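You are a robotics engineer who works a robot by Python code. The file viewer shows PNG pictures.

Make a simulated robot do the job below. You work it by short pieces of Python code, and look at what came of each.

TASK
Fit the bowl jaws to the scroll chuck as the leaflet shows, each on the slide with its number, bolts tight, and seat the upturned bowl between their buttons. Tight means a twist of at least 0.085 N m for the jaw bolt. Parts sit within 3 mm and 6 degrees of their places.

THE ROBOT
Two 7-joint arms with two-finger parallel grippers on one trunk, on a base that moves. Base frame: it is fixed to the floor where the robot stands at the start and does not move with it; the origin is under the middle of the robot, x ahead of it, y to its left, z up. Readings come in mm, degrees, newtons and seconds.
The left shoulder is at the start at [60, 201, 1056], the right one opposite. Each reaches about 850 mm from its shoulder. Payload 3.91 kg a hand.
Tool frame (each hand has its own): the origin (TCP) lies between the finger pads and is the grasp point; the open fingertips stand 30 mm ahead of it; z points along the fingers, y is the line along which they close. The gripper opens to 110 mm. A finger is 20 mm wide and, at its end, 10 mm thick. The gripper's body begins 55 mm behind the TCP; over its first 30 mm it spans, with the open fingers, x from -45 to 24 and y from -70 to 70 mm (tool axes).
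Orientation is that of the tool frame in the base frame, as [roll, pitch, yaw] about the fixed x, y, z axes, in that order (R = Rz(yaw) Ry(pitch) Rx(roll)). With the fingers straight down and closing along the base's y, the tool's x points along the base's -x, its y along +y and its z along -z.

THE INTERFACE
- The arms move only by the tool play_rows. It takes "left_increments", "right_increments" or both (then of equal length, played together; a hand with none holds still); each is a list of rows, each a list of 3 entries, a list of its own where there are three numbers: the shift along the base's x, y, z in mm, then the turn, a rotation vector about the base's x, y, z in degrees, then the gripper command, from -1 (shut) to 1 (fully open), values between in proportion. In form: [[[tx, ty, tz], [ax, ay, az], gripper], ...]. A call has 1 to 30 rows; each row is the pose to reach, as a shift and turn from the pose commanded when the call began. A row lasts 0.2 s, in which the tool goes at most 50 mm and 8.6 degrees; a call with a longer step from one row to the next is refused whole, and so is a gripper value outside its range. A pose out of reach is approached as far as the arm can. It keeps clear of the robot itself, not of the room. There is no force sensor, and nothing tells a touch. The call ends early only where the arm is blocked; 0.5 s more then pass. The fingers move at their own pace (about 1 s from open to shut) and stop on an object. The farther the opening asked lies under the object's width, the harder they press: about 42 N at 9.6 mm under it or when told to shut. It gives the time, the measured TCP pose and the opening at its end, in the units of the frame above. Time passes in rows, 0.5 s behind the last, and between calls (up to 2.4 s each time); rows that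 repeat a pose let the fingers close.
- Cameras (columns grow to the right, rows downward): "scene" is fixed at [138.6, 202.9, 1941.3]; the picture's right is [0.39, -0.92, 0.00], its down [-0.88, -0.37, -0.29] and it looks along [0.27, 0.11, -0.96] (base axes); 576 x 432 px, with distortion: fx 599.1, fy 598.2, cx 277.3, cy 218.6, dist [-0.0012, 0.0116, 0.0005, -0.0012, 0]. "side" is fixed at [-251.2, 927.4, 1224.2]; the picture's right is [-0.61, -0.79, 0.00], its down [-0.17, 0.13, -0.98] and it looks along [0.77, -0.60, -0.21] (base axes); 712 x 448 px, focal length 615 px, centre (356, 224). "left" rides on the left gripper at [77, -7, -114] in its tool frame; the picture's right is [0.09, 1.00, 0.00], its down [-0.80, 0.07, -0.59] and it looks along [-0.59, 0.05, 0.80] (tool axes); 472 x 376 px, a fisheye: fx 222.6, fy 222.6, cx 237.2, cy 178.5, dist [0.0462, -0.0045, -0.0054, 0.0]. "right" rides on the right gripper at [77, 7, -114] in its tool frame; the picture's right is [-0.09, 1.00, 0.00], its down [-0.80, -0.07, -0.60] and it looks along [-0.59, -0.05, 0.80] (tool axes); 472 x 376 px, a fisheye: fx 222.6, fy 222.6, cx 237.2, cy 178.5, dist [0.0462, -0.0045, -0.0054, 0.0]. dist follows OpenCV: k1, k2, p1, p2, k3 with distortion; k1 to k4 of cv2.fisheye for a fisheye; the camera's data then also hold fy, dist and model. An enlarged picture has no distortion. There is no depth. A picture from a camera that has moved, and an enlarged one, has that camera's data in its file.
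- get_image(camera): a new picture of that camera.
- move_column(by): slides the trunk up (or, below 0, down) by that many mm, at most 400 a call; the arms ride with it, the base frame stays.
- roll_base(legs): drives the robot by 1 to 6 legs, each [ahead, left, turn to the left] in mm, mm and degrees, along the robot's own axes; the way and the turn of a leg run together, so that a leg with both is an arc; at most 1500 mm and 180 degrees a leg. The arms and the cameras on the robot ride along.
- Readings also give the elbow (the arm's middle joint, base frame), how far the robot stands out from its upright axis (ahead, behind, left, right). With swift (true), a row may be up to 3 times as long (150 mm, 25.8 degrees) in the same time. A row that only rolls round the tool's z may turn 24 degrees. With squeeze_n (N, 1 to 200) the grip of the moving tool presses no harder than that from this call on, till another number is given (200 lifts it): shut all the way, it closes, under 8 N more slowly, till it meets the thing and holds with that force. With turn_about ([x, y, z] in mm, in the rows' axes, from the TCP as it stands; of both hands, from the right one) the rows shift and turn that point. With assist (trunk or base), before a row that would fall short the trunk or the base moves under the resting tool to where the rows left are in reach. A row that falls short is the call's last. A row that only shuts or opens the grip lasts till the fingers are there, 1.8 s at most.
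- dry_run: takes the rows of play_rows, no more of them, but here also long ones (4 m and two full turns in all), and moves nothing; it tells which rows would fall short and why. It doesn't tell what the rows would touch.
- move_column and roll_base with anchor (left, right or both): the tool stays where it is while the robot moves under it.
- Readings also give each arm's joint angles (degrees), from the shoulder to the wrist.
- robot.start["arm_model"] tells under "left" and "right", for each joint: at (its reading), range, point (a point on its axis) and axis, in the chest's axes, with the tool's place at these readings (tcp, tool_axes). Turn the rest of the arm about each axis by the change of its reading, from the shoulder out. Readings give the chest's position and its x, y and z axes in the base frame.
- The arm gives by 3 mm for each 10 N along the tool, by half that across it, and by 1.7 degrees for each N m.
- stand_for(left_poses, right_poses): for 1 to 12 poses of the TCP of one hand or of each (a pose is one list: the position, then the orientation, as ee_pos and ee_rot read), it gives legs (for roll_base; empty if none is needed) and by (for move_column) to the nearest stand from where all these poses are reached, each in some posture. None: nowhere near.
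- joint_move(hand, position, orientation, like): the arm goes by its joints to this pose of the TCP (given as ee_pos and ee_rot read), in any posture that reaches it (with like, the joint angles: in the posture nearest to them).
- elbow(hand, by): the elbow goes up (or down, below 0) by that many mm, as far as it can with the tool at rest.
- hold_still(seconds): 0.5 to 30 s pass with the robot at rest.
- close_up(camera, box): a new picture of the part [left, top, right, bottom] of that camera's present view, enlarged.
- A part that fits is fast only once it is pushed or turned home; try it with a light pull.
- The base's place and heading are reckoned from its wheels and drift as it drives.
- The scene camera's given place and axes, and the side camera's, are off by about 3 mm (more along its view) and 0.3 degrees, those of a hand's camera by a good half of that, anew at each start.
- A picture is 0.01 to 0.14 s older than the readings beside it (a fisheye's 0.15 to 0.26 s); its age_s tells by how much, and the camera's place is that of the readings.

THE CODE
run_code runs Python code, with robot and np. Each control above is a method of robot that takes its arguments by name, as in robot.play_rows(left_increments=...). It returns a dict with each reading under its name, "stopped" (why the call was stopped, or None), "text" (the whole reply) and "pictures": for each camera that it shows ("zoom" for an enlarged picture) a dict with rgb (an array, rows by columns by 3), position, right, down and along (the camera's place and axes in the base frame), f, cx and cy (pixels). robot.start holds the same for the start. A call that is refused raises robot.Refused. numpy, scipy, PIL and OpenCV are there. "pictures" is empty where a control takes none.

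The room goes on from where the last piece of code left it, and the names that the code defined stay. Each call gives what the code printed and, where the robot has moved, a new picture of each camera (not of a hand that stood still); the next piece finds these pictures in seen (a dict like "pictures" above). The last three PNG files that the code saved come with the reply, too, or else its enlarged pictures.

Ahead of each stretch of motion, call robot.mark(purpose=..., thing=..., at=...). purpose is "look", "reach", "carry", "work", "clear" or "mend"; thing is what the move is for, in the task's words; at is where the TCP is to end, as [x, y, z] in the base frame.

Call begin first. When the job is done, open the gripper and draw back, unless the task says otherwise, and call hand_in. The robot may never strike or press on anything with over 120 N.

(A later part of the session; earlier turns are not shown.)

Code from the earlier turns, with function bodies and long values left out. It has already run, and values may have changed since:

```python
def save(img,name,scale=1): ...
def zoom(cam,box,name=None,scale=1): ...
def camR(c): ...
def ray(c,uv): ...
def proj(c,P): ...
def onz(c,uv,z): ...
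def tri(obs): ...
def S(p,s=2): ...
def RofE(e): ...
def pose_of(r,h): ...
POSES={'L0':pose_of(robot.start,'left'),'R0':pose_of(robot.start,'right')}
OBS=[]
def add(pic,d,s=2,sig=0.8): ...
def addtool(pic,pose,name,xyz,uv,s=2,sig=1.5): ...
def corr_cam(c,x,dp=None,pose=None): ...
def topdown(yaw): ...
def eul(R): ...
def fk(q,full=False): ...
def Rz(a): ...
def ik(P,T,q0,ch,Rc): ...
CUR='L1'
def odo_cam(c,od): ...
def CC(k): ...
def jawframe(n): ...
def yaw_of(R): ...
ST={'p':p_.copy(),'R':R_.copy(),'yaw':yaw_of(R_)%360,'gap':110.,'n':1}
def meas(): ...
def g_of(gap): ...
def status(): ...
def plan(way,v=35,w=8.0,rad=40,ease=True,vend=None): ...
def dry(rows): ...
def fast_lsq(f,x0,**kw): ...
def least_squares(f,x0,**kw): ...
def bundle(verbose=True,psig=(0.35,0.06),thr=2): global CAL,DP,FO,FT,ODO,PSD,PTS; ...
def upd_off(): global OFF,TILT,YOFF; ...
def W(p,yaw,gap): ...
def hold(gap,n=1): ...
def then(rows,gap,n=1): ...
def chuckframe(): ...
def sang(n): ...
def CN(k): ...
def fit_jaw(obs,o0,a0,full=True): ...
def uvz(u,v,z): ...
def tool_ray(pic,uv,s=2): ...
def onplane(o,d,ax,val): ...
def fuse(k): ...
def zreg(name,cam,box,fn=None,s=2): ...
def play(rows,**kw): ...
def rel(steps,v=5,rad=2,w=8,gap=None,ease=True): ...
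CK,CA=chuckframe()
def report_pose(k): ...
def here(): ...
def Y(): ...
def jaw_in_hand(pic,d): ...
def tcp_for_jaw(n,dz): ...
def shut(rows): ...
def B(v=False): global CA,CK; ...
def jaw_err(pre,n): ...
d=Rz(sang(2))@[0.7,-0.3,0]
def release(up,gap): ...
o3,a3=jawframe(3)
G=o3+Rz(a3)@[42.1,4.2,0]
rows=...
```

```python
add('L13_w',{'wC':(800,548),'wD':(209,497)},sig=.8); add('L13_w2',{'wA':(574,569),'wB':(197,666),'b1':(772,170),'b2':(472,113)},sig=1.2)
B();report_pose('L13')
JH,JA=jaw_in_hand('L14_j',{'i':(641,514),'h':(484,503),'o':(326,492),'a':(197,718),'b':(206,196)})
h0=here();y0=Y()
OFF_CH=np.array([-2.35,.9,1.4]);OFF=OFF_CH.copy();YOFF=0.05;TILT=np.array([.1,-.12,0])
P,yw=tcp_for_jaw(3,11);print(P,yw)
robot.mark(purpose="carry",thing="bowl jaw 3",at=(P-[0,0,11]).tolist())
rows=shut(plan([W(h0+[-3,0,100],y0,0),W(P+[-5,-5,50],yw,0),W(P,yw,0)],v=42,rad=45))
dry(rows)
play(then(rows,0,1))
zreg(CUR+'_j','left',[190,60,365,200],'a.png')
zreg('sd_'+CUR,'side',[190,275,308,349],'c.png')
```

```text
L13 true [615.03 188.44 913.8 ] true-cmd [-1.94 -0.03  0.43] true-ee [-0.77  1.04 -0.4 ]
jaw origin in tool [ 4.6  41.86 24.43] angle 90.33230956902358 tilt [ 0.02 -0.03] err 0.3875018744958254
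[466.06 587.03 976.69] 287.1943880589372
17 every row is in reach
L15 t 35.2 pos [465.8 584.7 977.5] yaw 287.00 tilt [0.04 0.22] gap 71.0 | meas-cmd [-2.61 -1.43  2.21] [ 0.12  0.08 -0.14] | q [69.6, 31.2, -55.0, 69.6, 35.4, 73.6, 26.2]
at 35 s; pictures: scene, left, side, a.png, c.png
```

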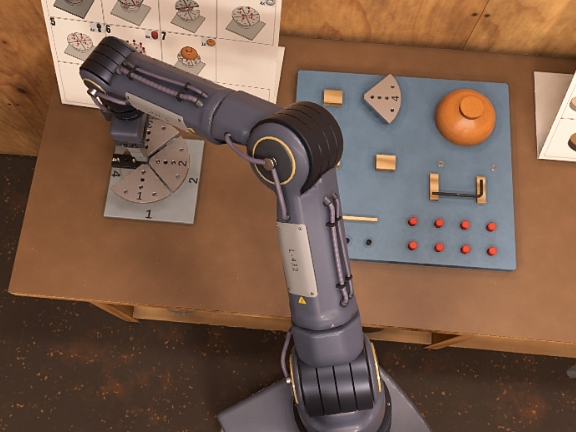

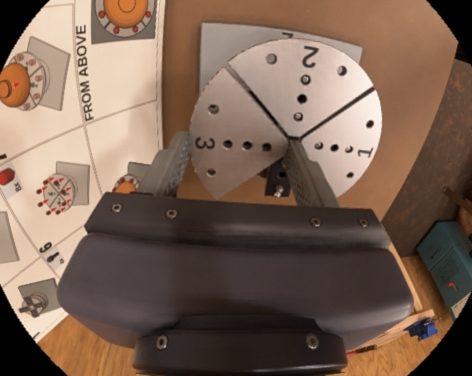

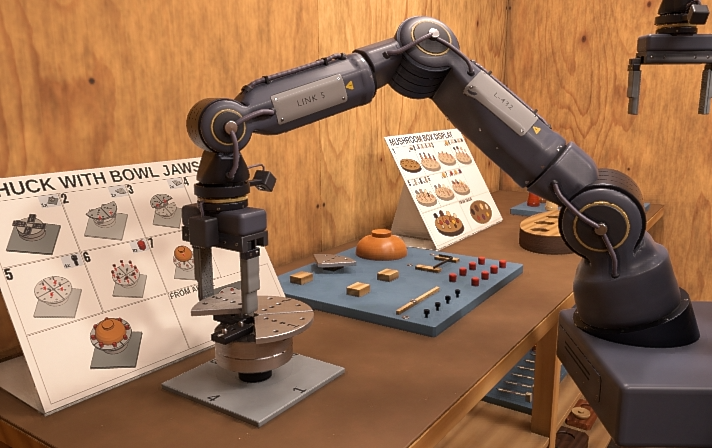

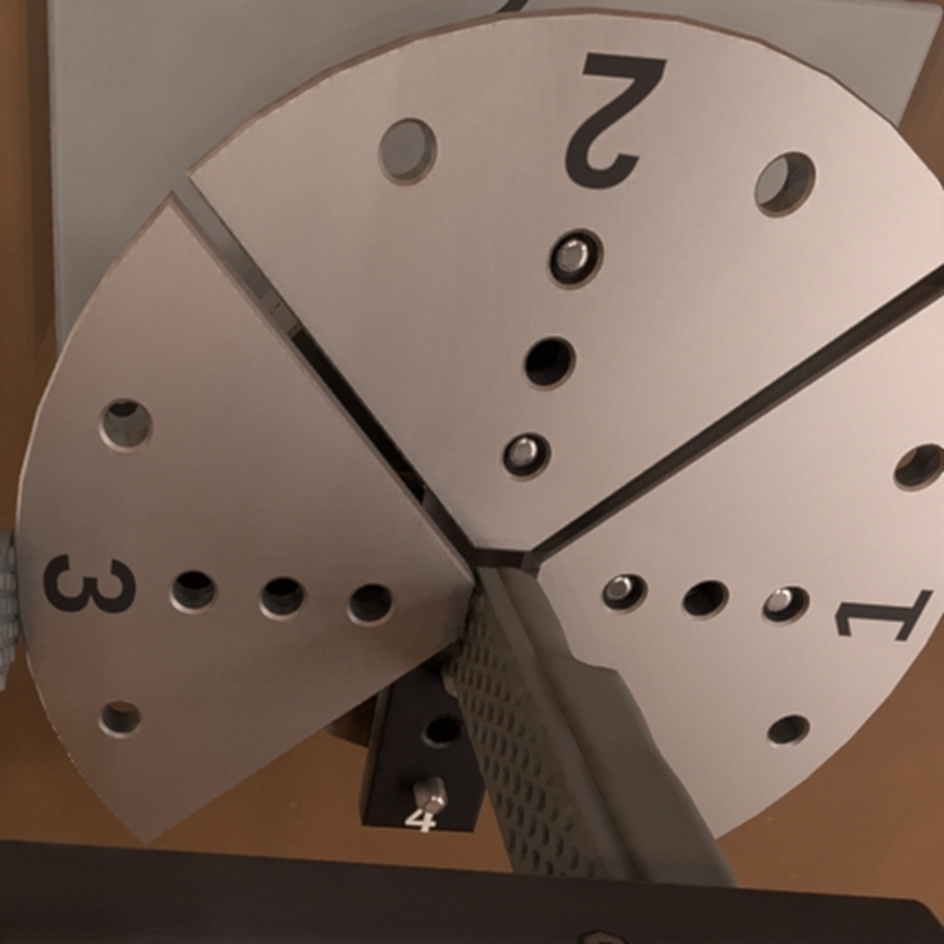

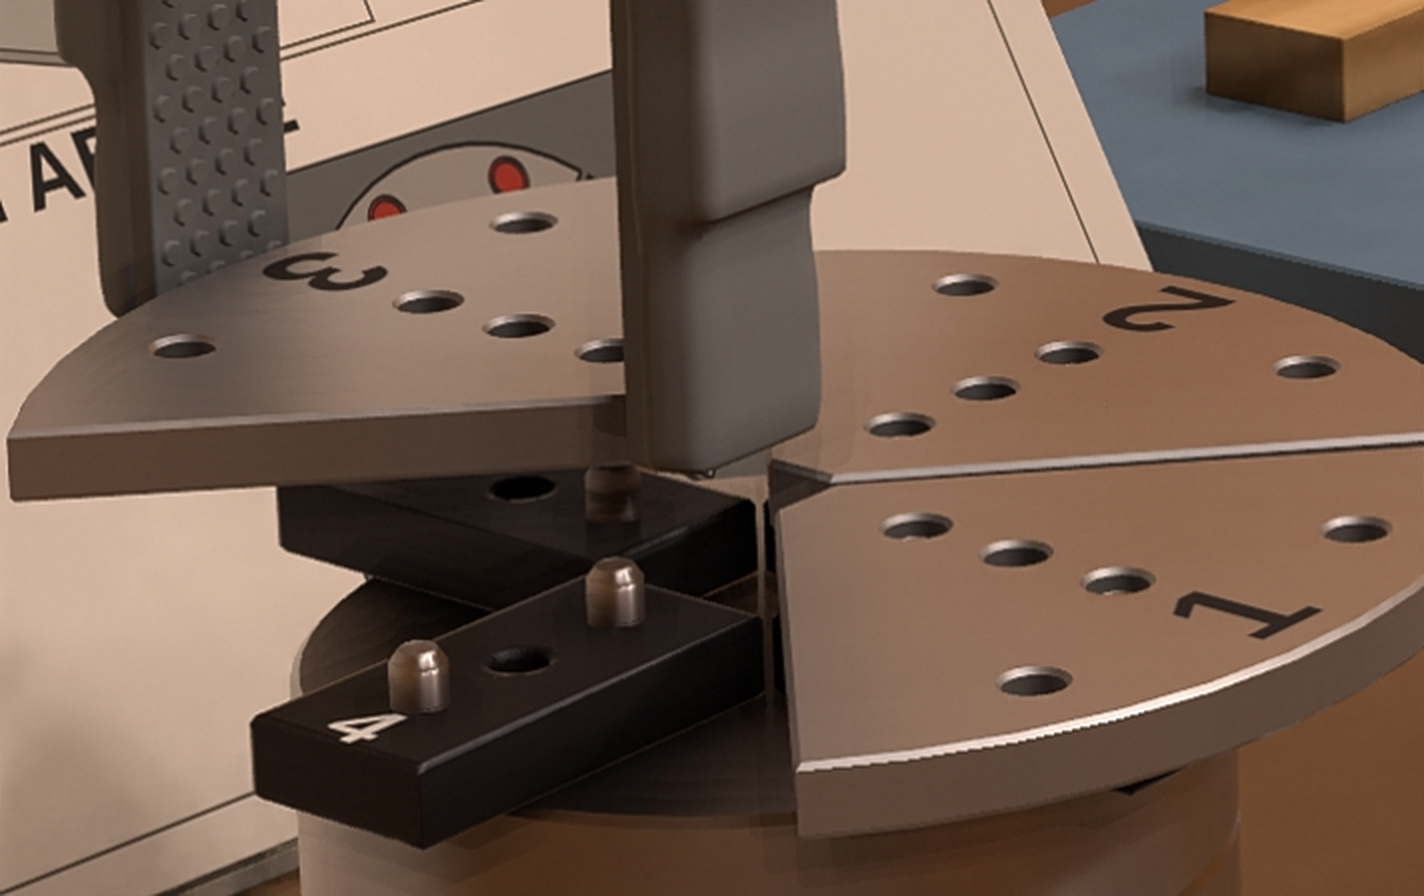

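```python
add('L15_j',{'p4o':(433,804),'p4h':(441,730),'J2i':(527,456),'J2h':(550,362),'J2o':(576,258),'J2a':(408,151),'J2b':(785,184),'J1i':(625,592),'J1h':(706,598),'J1o':(786,604),'J1b':(788,730),'A15i':(370,604),'A15h':(282,598),'A15o':(193,591),'A15a':(120,718),'A15b':(125,423)},sig=.7)
add('sd_L15',{'A15h':(519,325),'A15o':(428,301),'A15a':(183,347),'A15b':(524,222)},sig=.6)
B(True);print(CK,CA);e=jaw_err('A15',3);jaw_err('J2',2);jaw_err('J1',1);report_pose('L15')
```

```text
cost 86.16385261348333 875
scene [ 1.93 -1.48  7.84  0.46 -0.15  0.08] [1.87 1.72 1.04 0.09 0.1  0.07]
side [-1.51  1.92 -1.01 -0.13 -0.05 -0.14] [1.31 0.72 1.17 0.03 0.07 0.05]
left [-0.84  0.2  -2.83 -0.03  0.03  0.04] [0.3  0.32 0.42 0.07 0.06 0.05]
right [ 1.49  0.48  2.08  0.06  0.06 -0.08] [1.17 1.27 1.11 0.13 0.12 0.1 ]
  L0 [-0.54 -0.3  -0.21  0.04  0.04 -0.01 -0.18  0.12]
  L1 [ 0.25 -0.2  -0.15 -0.02  0.02 -0.02 -0.    0.  ]
  L10 [ 0.44 -0.16  0.4   0.06 -0.   -0.01 -0.    0.  ]
  L11 [-0.07  0.04  0.76  0.02 -0.02 -0.01  0.   -0.  ]
  L13 [-0.75  0.06 -0.65 -0.07 -0.04 -0.   -0.   -0.  ]
  L15 [-0.04  0.62 -0.8   0.    0.01 -0.07  0.   -0.  ]
  L2 [ 0.75  0.32 -0.04 -0.01 -0.03  0.06 -0.31  0.05]
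  L5 [-0.27  0.22  0.67  0.07  0.01  0.06 -0.31 -0.01]
  L6 [-0.2  -1.1   0.16 -0.01 -0.02 -0.05  0.   -0.  ]
  L8 [-0.07 -0.03 -0.23 -0.    0.    0.    0.    0.  ]
  R0 [ 0.39  0.28  0.24 -0.01 -0.01 -0.02  0.03 -0.01]
FT [ 9.79  0.95 29.97] ODO [-0.18  0.43 -0.34] [0.82 0.93 0.07]
  big L2_j ('T', 'L2', 'c', (-1, 1, 42.3)) [-1.2  -2.06]
[427.44 570.03 933.56] 17.536954978827644
A15 offset at bolt hole, yaw [-0.31 -0.2  18.67 -0.36] z [18.69 18.72 18.59 18.7 ]
J2 offset at bolt hole, yaw [-0.27 -0.09  7.94  0.31] z [7.96 7.88 7.95 7.92 7.99]
J1 offset at bolt hole, yaw [ 0.4  -0.16  7.86 -0.32] z [7.9  7.91 7.83 7.79 7.85]
L15 true [465.7  586.57 976.71] true-cmd [-2.72  0.44  1.41] true-ee [-0.1   1.87 -0.79]
at 35 s; pictures: none, as the robot has not moved
```

```python
d=Rz(sang(3))@[0.3,0.25,0]
play(rel([(d+[0,0,-3],0.3),(d+[0,0,-13.3],0.3)],v=2.5))
zreg(CUR+'_j','left',[190,60,365,200],'a.png')
zreg('sd_'+CUR,'side',[190,275,308,349],'c.png')
```

```text
L16 t 37.1 pos [467.  587.4 968.1] yaw 287.10 tilt [-0.64 -0.3 ] gap 71.0 | meas-cmd [-1.63  0.95  6.11] [-0.4   0.76 -0.34] | q [70.2, 32.6, -54.5, 69.1, 35.8, 73.5, 26.4]
at 37 s; pictures: scene, left, side, a.png, c.png
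```

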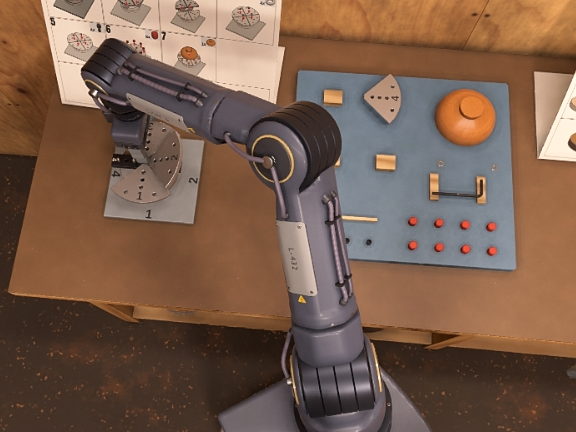

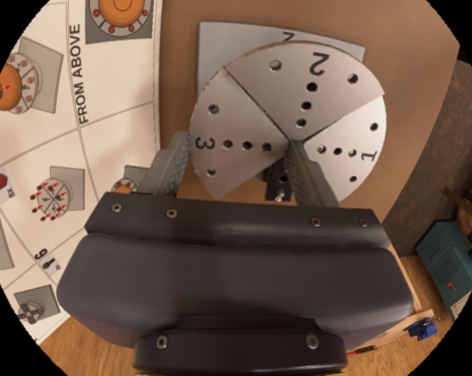

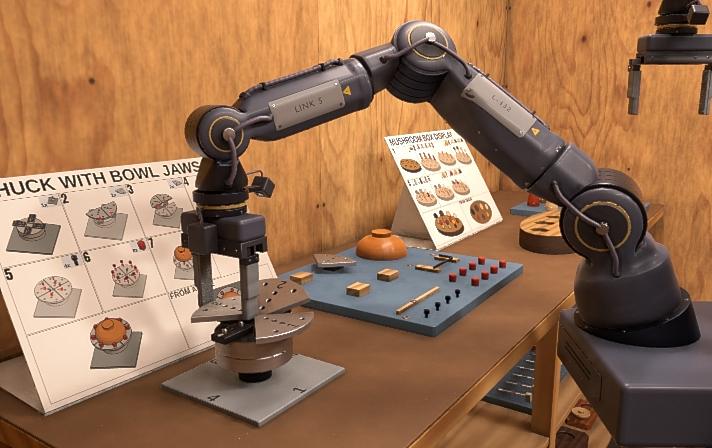

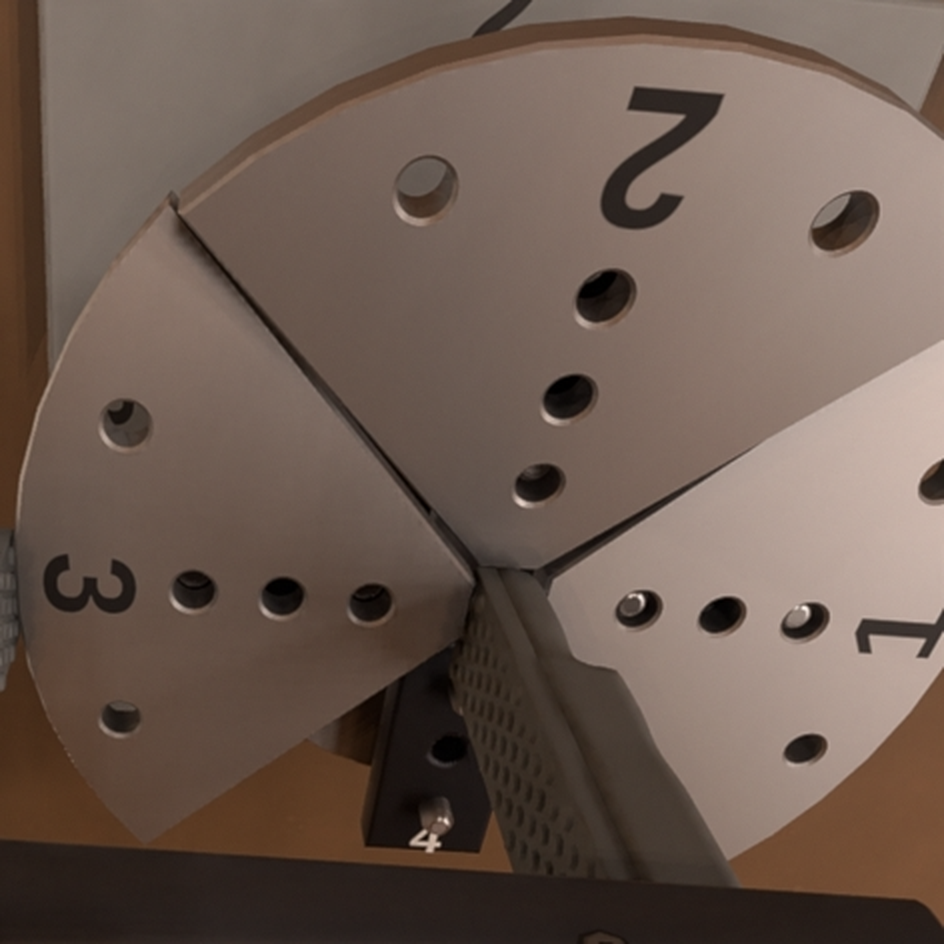

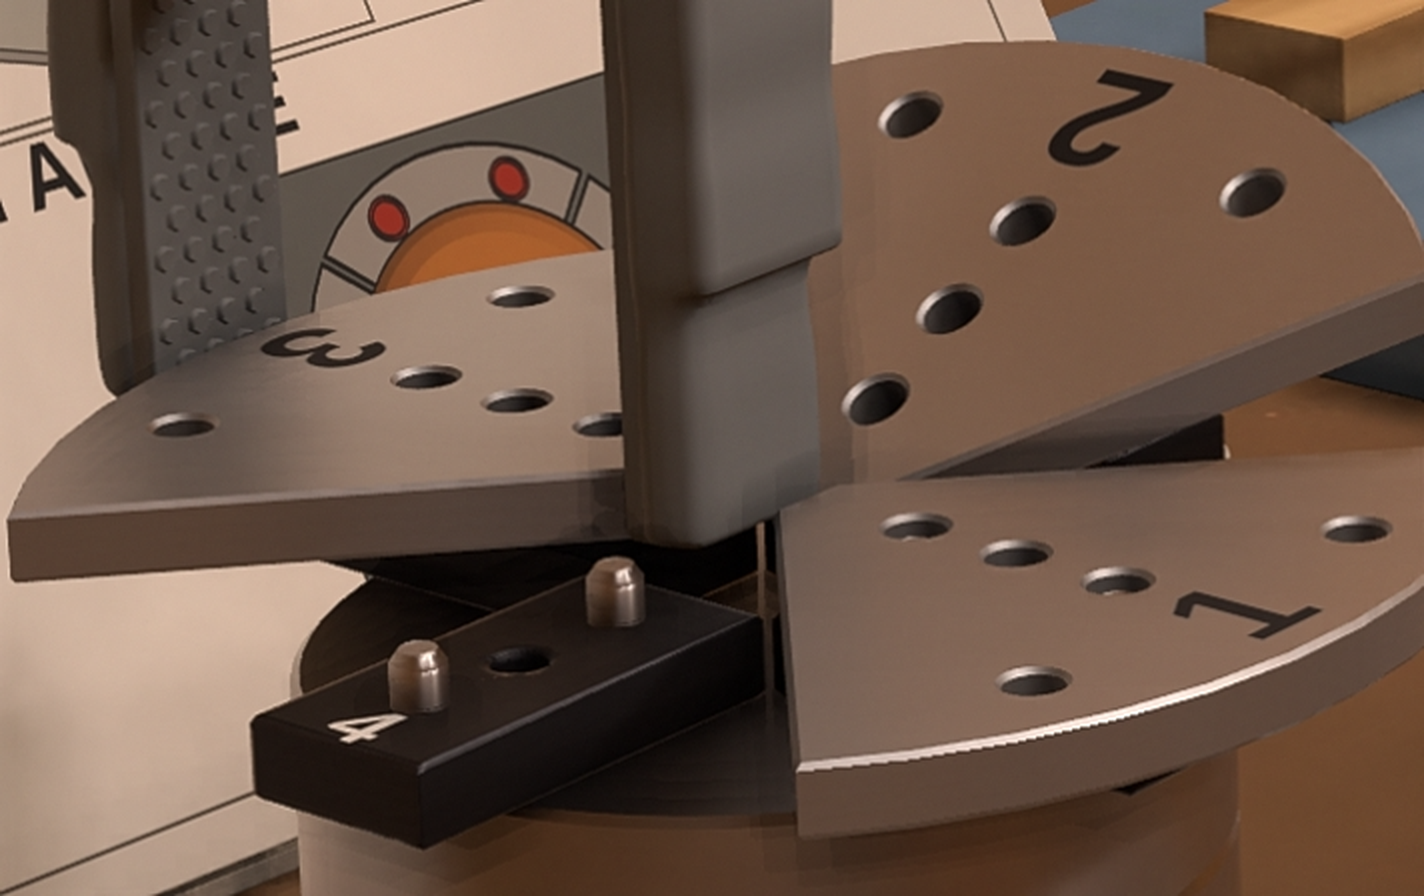

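```python
robot.mark(purpose="mend",thing="bowl jaw 2",at=(here()+[0,0,9.5]).tolist())
play(rel([([0,0,9.5],0)],v=1.2))
zreg(CUR+'_j','left',[190,60,365,200],'a.png')
zreg('sd_'+CUR,'side',[190,275,308,349],'c.png')
```

```text
L17 t 39.3 pos [466.2 587.4 973.8] yaw 287.40 tilt [0.07 0.13] gap 71.0 | meas-cmd [-2.43  0.95  2.31] [ 0.03  0.05 -0.04] | q [69.8, 31.7, -54.6, 69.8, 35.7, 73.1, 26.5]
at 39 s; pictures: scene, left, side, a.png, c.png
```

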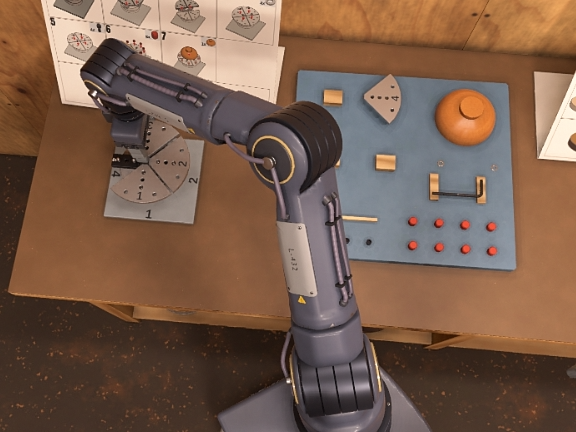

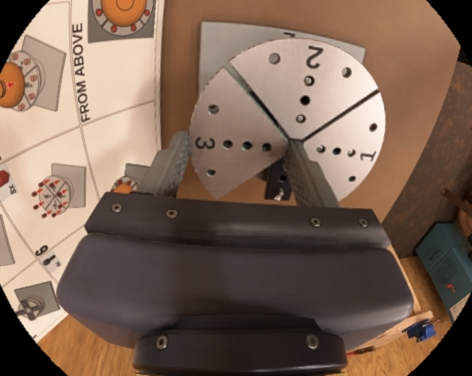

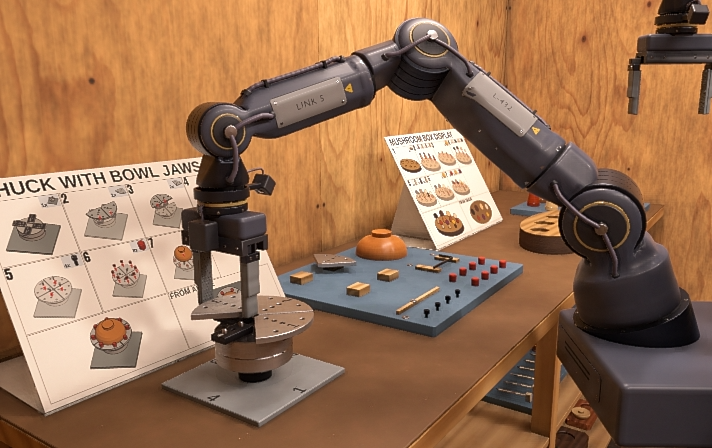

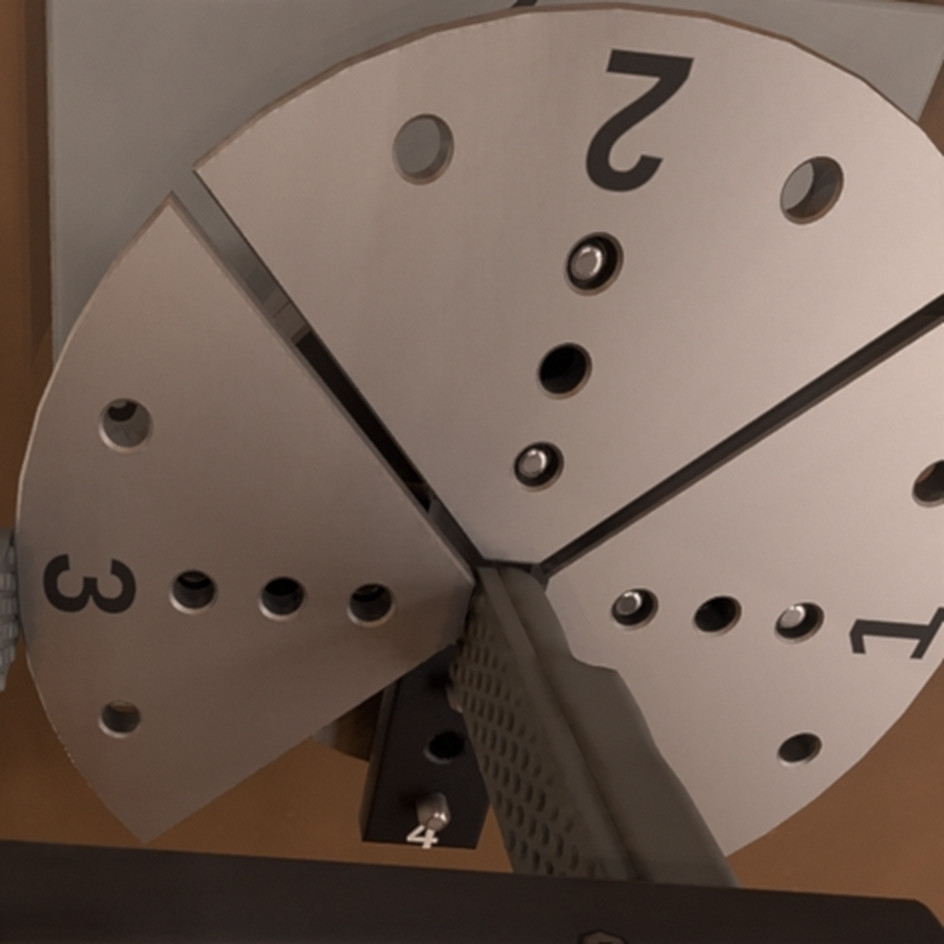

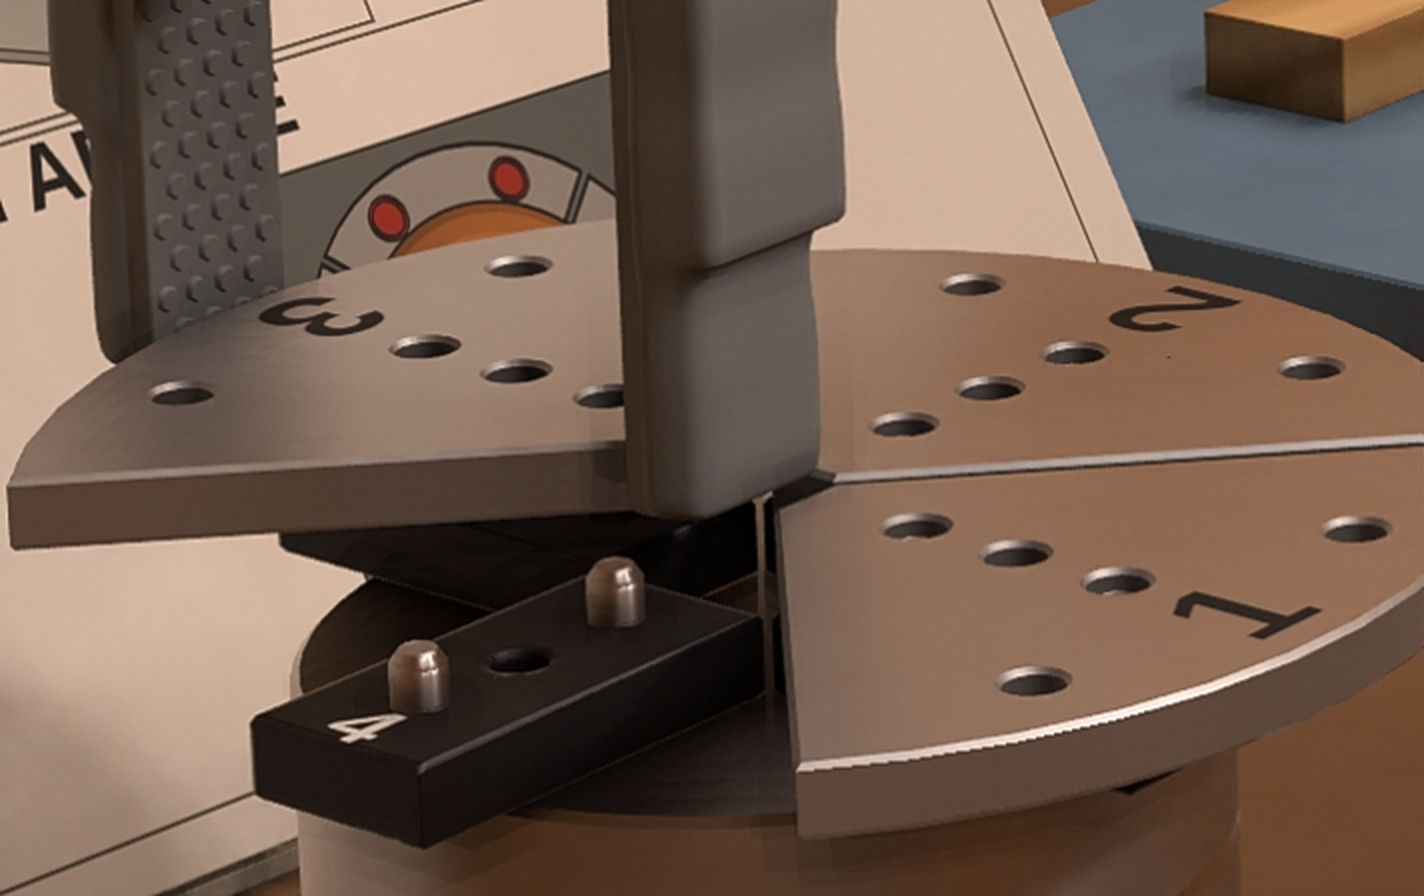

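```python
OBS[:]=[(o[0],'B2'+o[1][2:],o[2],o[3]) if isinstance(o[1],str) and o[1].startswith('J2') else o for o in OBS]
add('L17_j',{'p4o':(436,822),'p4h':(446,745),'J2i':(539,466),'J2h':(565,369),'J2o':(595,263),'J2a':(422,149),'J2b':(811,189),'J1i':(634,608),'J1h':(717,614),'J1o':(800,621),'J1b':(800,747),'A17i':(370,604),'A17h':(282,598),'A17o':(193,591),'A17a':(120,718),'A17b':(125,423)},sig=.7)
add('sd_L17',{'A17h':(516,371),'A17o':(424,346),'A17a':(181,393),'A17b':(518,266),'J2i':(905,424),'J2h':(991,388),'J2o':(1075,352),'J2a':(972,284),'J2b':(1311,367)},sig=.6)
B();e=jaw_err('A17',3);jaw_err('J2',2);report_pose('L17')
```

```text
A17 offset at bolt hole, yaw [ 0.09  0.15 13.48  0.11] z [13.45 13.55 13.45 13.46]
J2 offset at bolt hole, yaw [ 0.29 -0.4   7.9  -0.02] z [7.92 7.82 7.95 7.91 7.91]
L17 true [466.02 586.95 972.03] true-cmd [-2.61  0.5   0.53] true-ee [-0.18 -0.45 -1.77]
at 39 s; pictures: none, as the robot has not moved
```

```python
robot.mark(purpose="carry",thing="bowl jaw 3",at=here().tolist())
play(hold(76,1))
zreg(CUR+'_j','left',[190,60,365,200],'a.png')
zreg('sd_'+CUR,'side',[190,275,308,349],'c.png')
```

```text
L18 t 40.1 pos [466.4 587.5 974.1] yaw 287.40 tilt [0.04 0.22] gap 76.0 | meas-cmd [-2.23  1.05  2.61] [ 0.12  0.08 -0.04] | q [69.8, 31.7, -54.7, 69.6, 35.7, 73.2, 26.6]
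at 40 s; pictures: scene, left, side, a.png, c.png
```

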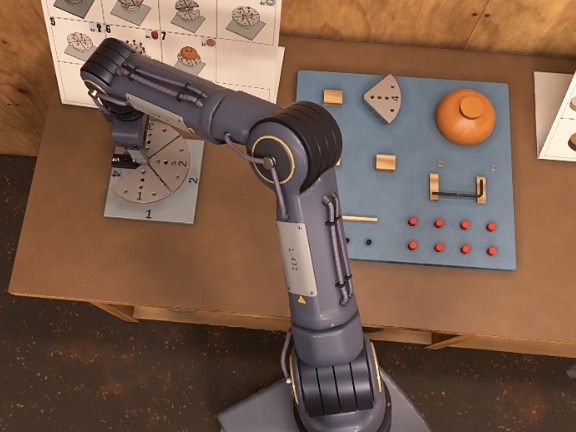

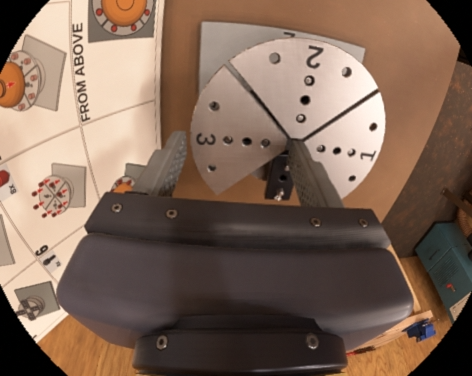

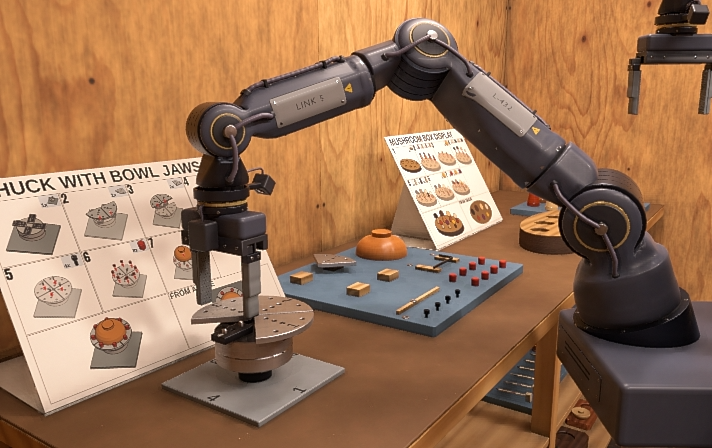

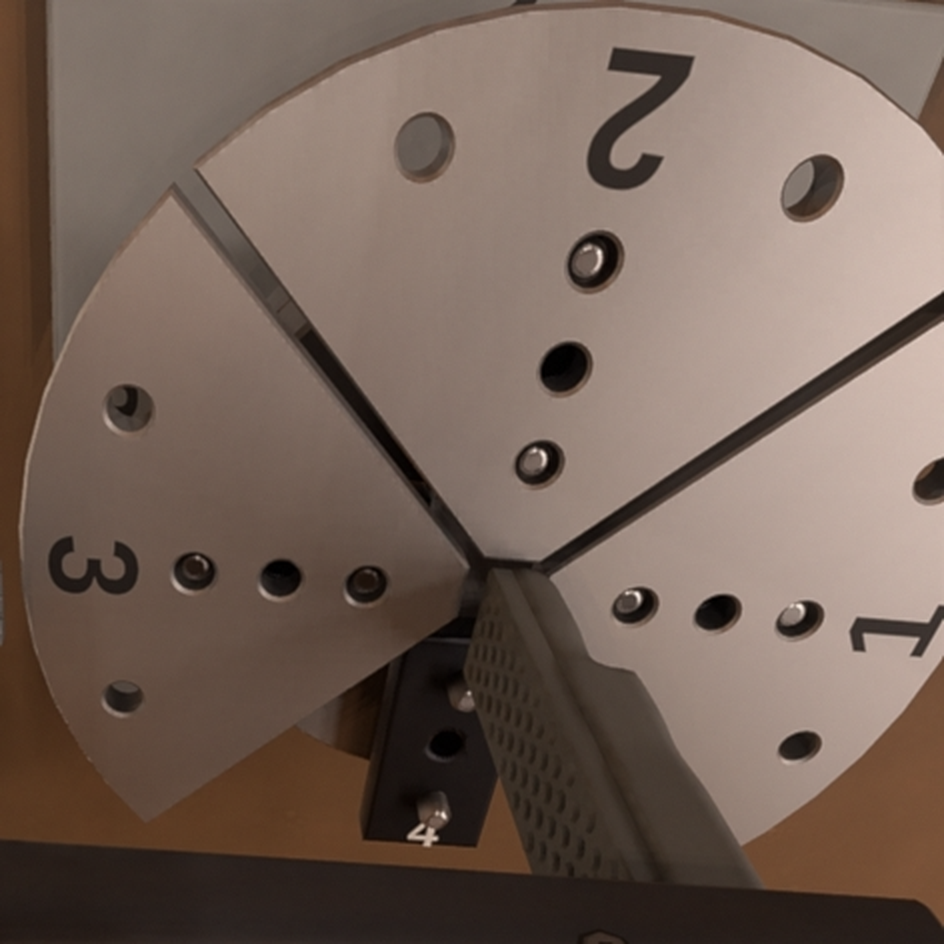

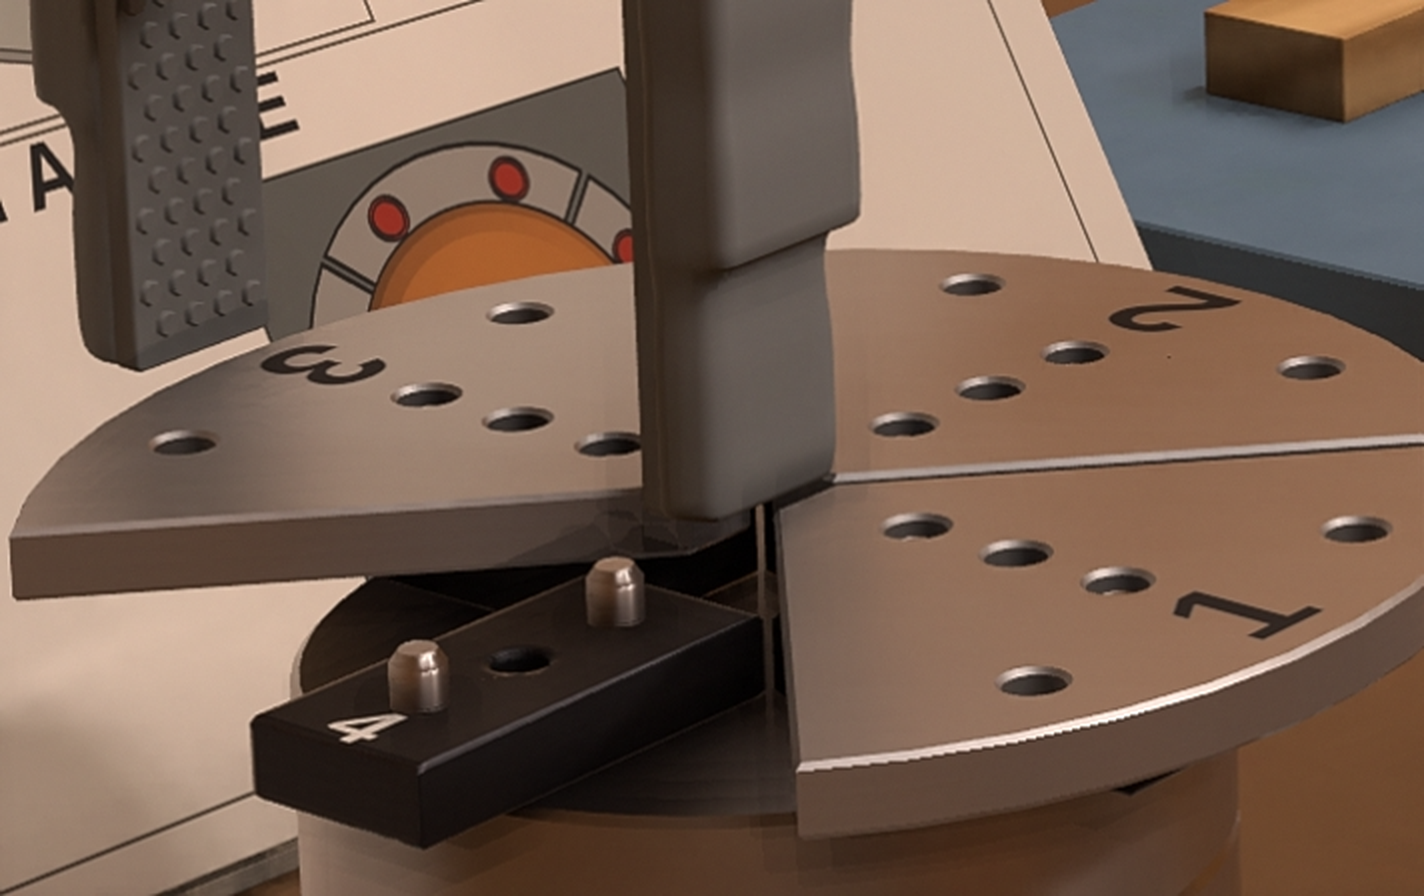

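```python
add('L18_j',{'p4o':(436,820),'p4h':(447,743),'J2i':(540,464),'J2h':(566,367),'J2o':(596,261),'J2a':(423,147),'J2b':(812,187),'J1i':(635,606),'J1h':(718,612),'J1o':(801,619),'J1b':(800,745),'J3i':(366,584),'J3h':(280,578),'J3o':(194,571),'J3a':(124,696),'J3b':(129,408)},sig=.7)
add('sd_L18',{'J3h':(518,419),'J3o':(426,394),'J3a':(184,442),'J3b':(520,313)},sig=.6)
B();e=jaw_err('J3',3);report_pose('L18')
h0=here();y0=Y()
OFF_TR=np.array([-1.9,.1,.3]);OFF=OFF_TR.copy()
o4,a4=jawframe(4); G=o4+Rz(a4)@[42.1,0,0]
robot.mark(purpose="reach",thing="bowl jaw 4",at=(G+[0,0,26.3]).tolist())
rows=plan([W(h0+[0,0,55],y0,76),W(uvz(630,140,1040),225,84),W(G+[0,0,85],a4+270,84),W(G+[0,0,26.3],a4+270,84)],v=42,rad=40)
dry(rows)
play(then(rows,84,1))
zreg(CUR+'_j','left',[160,70,320,210],'a.png')
zreg('sd_'+CUR,'side',[285,225,403,299],'c.png')
```

```text
J3 offset at bolt hole, yaw [ 0.3  -0.02  7.79  0.16] z [7.77 7.84 7.74 7.8 ]
L18 true [466.19 587.19 972.45] true-cmd [-2.44  0.74  0.96] true-ee [-0.21 -0.31 -1.65]
18 every row is in reach
L19 t 44.1 pos [736.6 224.5 917.2] yaw 198.30 tilt [-0.09 -0.03] gap 83.0 | meas-cmd [-1.97  1.19  1.24] [-0.13  0.21 -0.04] | q [28.1, 38.9, -32.9, 67.3, 8.8, 62.4, 3.8]
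at 44 s; pictures: scene, left, side, a.png, c.png
```

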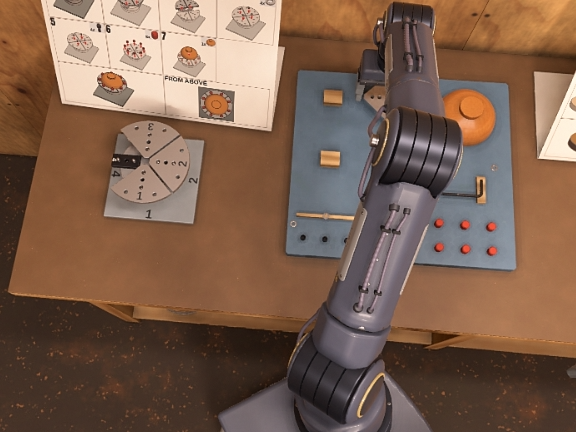

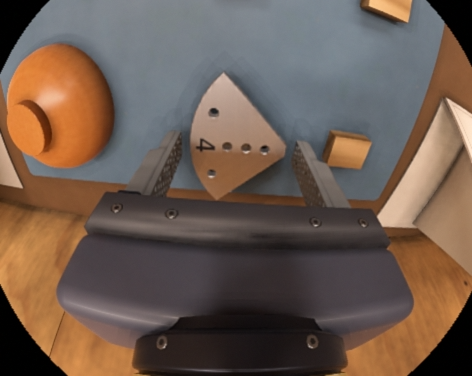

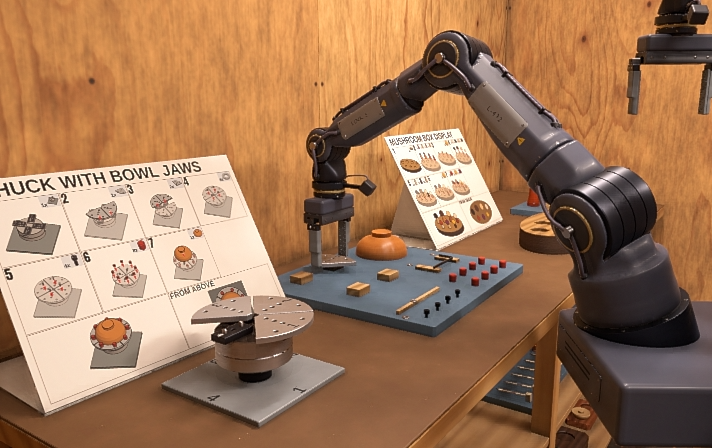

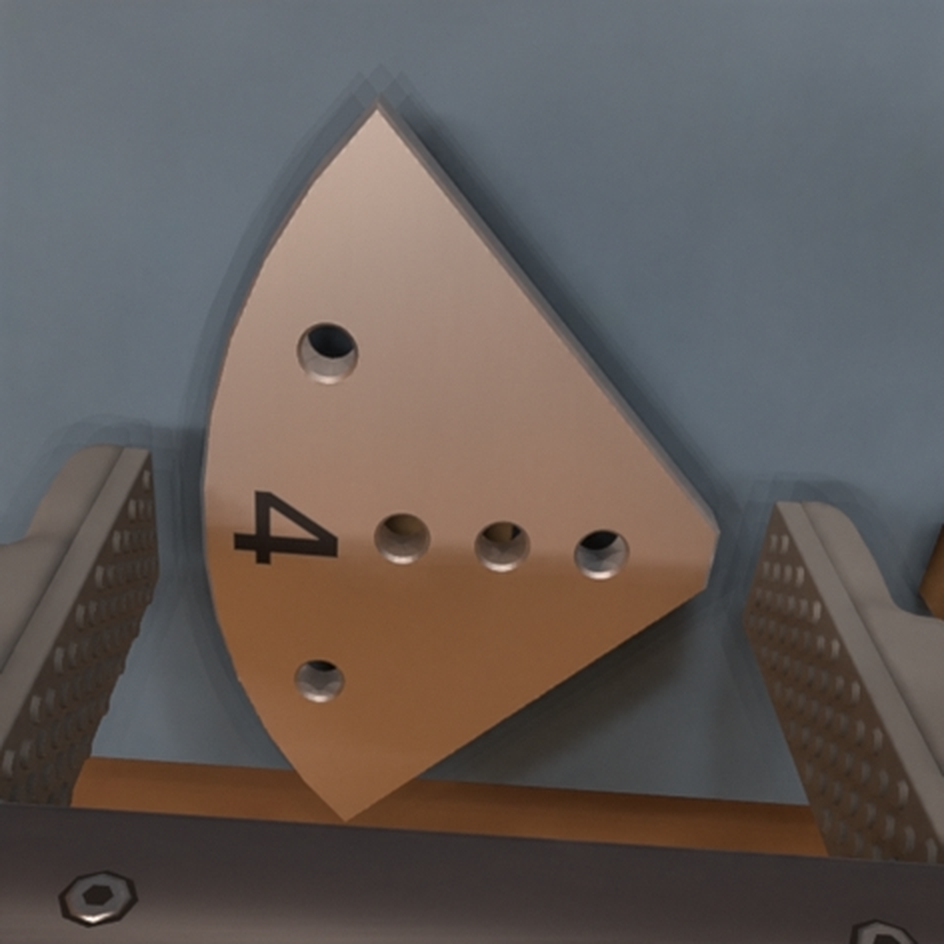

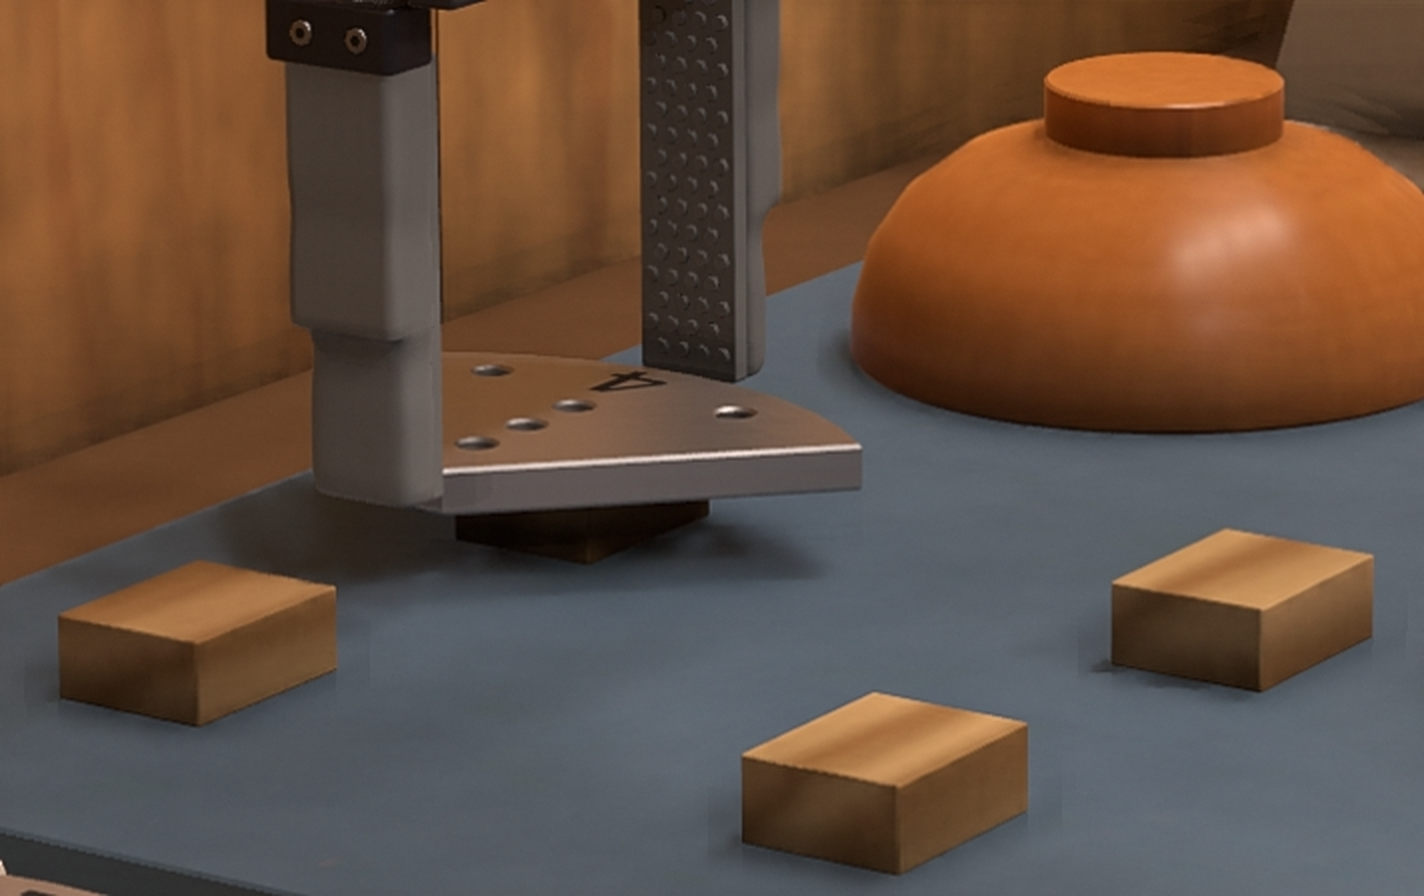

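```python
add('L19_j',{'j4i':(601,554),'j4h':(502,546),'j4o':(402,538),'j4a':(319,681),'j4b':(328,353)},sig=.6)
addtool('sd_L19','L19','c',(-1,-1,41.5),(643,365),sig=1);addtool('sd_L19','L19','c',(1,-1,41.5),(735,381),sig=1)
add('sd_L19',{'foot':(1164,80)});add('sc_bowl',{'foot':(593,234)})
B();report_pose('L19');print(PTS['foot'])
jaw_in_hand('L19_j',{'i':(601,554),'h':(502,546),'o':(402,538),'a':(319,681),'b':(328,353)})
zreg(CUR+'_bowl','left',[0,35,125,175],'b.png')
```

```text
L19 true [737.01 224.23 917.49] true-cmd [-1.56  0.92  1.52] true-ee [ 0.41 -0.27  0.29]
[765.76  61.65 919.49]
jaw origin in tool [ 0.05 41.69 28.81] angle 89.85092204583313 tilt [-0.02 -0.16] err 0.16008177260479492
at 44 s; pictures: b.png
```

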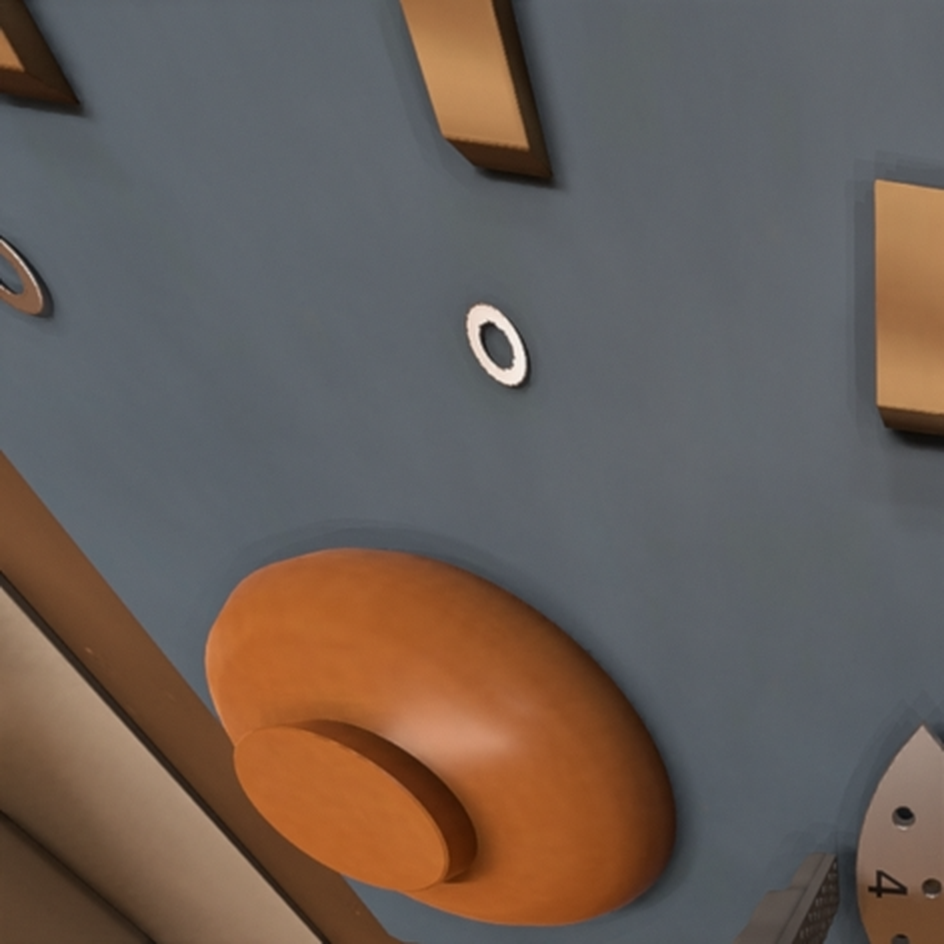

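```python
print(DP['L19'],FO['L19'],FT,CAL['left'],jawframe(4))
for o in OBS:
    if o[0] in('L19_j','sd_L19'):
        if isinstance(o[1],str): X=PTS[o[1]]
        else:
            _,pp,nm,q=o[1]; p,R=POSES[pp]; X=p+DP[pp][:3]+R@[q[0]*FT[0],q[1]*(q[2]+FT[1]+FO[pp][1])+FO[pp][0],FT[2]]; print(X)
        print(o[0],o[1],proj(CC(o[0]),X)-o[2])
for k in 'ihoab': print(k,Rz(-jawframe(4)[1])@(PTS['j4'+k]-jawframe(4)[0]))
```

```text
[ 0.64 -0.44  0.86  0.   -0.01  0.01] [-0.94  0.04] [ 9.77  0.95 29.97] [-0.77  0.25 -2.73 -0.05  0.03  0.02] (array([723.19, 263.5 , 889.91]), np.float64(-71.70796423590564))
L19_j j4i [0.44 0.06]
L19_j j4h [0.25 0.12]
L19_j j4o [-0.18  0.17]
L19_j j4a [-0.13  0.37]
L19_j j4b [-0.47 -0.23]
[759.94 186.09 887.5 ]
sd_L19 ('T', 'L19', 'c', (-1, -1, 41.5)) [-0.41 -0.27]
[741.39 179.93 887.52]
sd_L19 ('T', 'L19', 'c', (1, -1, 41.5)) [-0.03 -0.38]
sd_L19 foot [0.22 0.08]
i [22.04  0.01 -0.03]
h [35.98 -0.   -0.01]
o [49.98 -0.01  0.04]
a [60.87 25.24  0.05]
b [ 60.88 -25.2    0.08]
at 44 s; pictures: none, as the robot has not moved
```

```python
rows=rel([([0,0,-1.6],0)],v=1.5,ease=False)
play(then(then(rows,84,1),0,1))
zreg(CUR+'_j','left',[190,90,300,200],'a.png')
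zreg('sd_'+CUR,'side',[285,225,403,299],'c.png')
```

```text
L20 t 45.8 pos [736.2 224.8 915.4] yaw 198.30 tilt [-0.13  0.06] gap 71.0 | meas-cmd [-2.37  1.49  1.04] [-0.04  0.25 -0.04] | q [28.1, 39.1, -32.9, 67.2, 8.8, 62.3, 3.9]
at 46 s; pictures: scene, left, side, a.png, c.png
```

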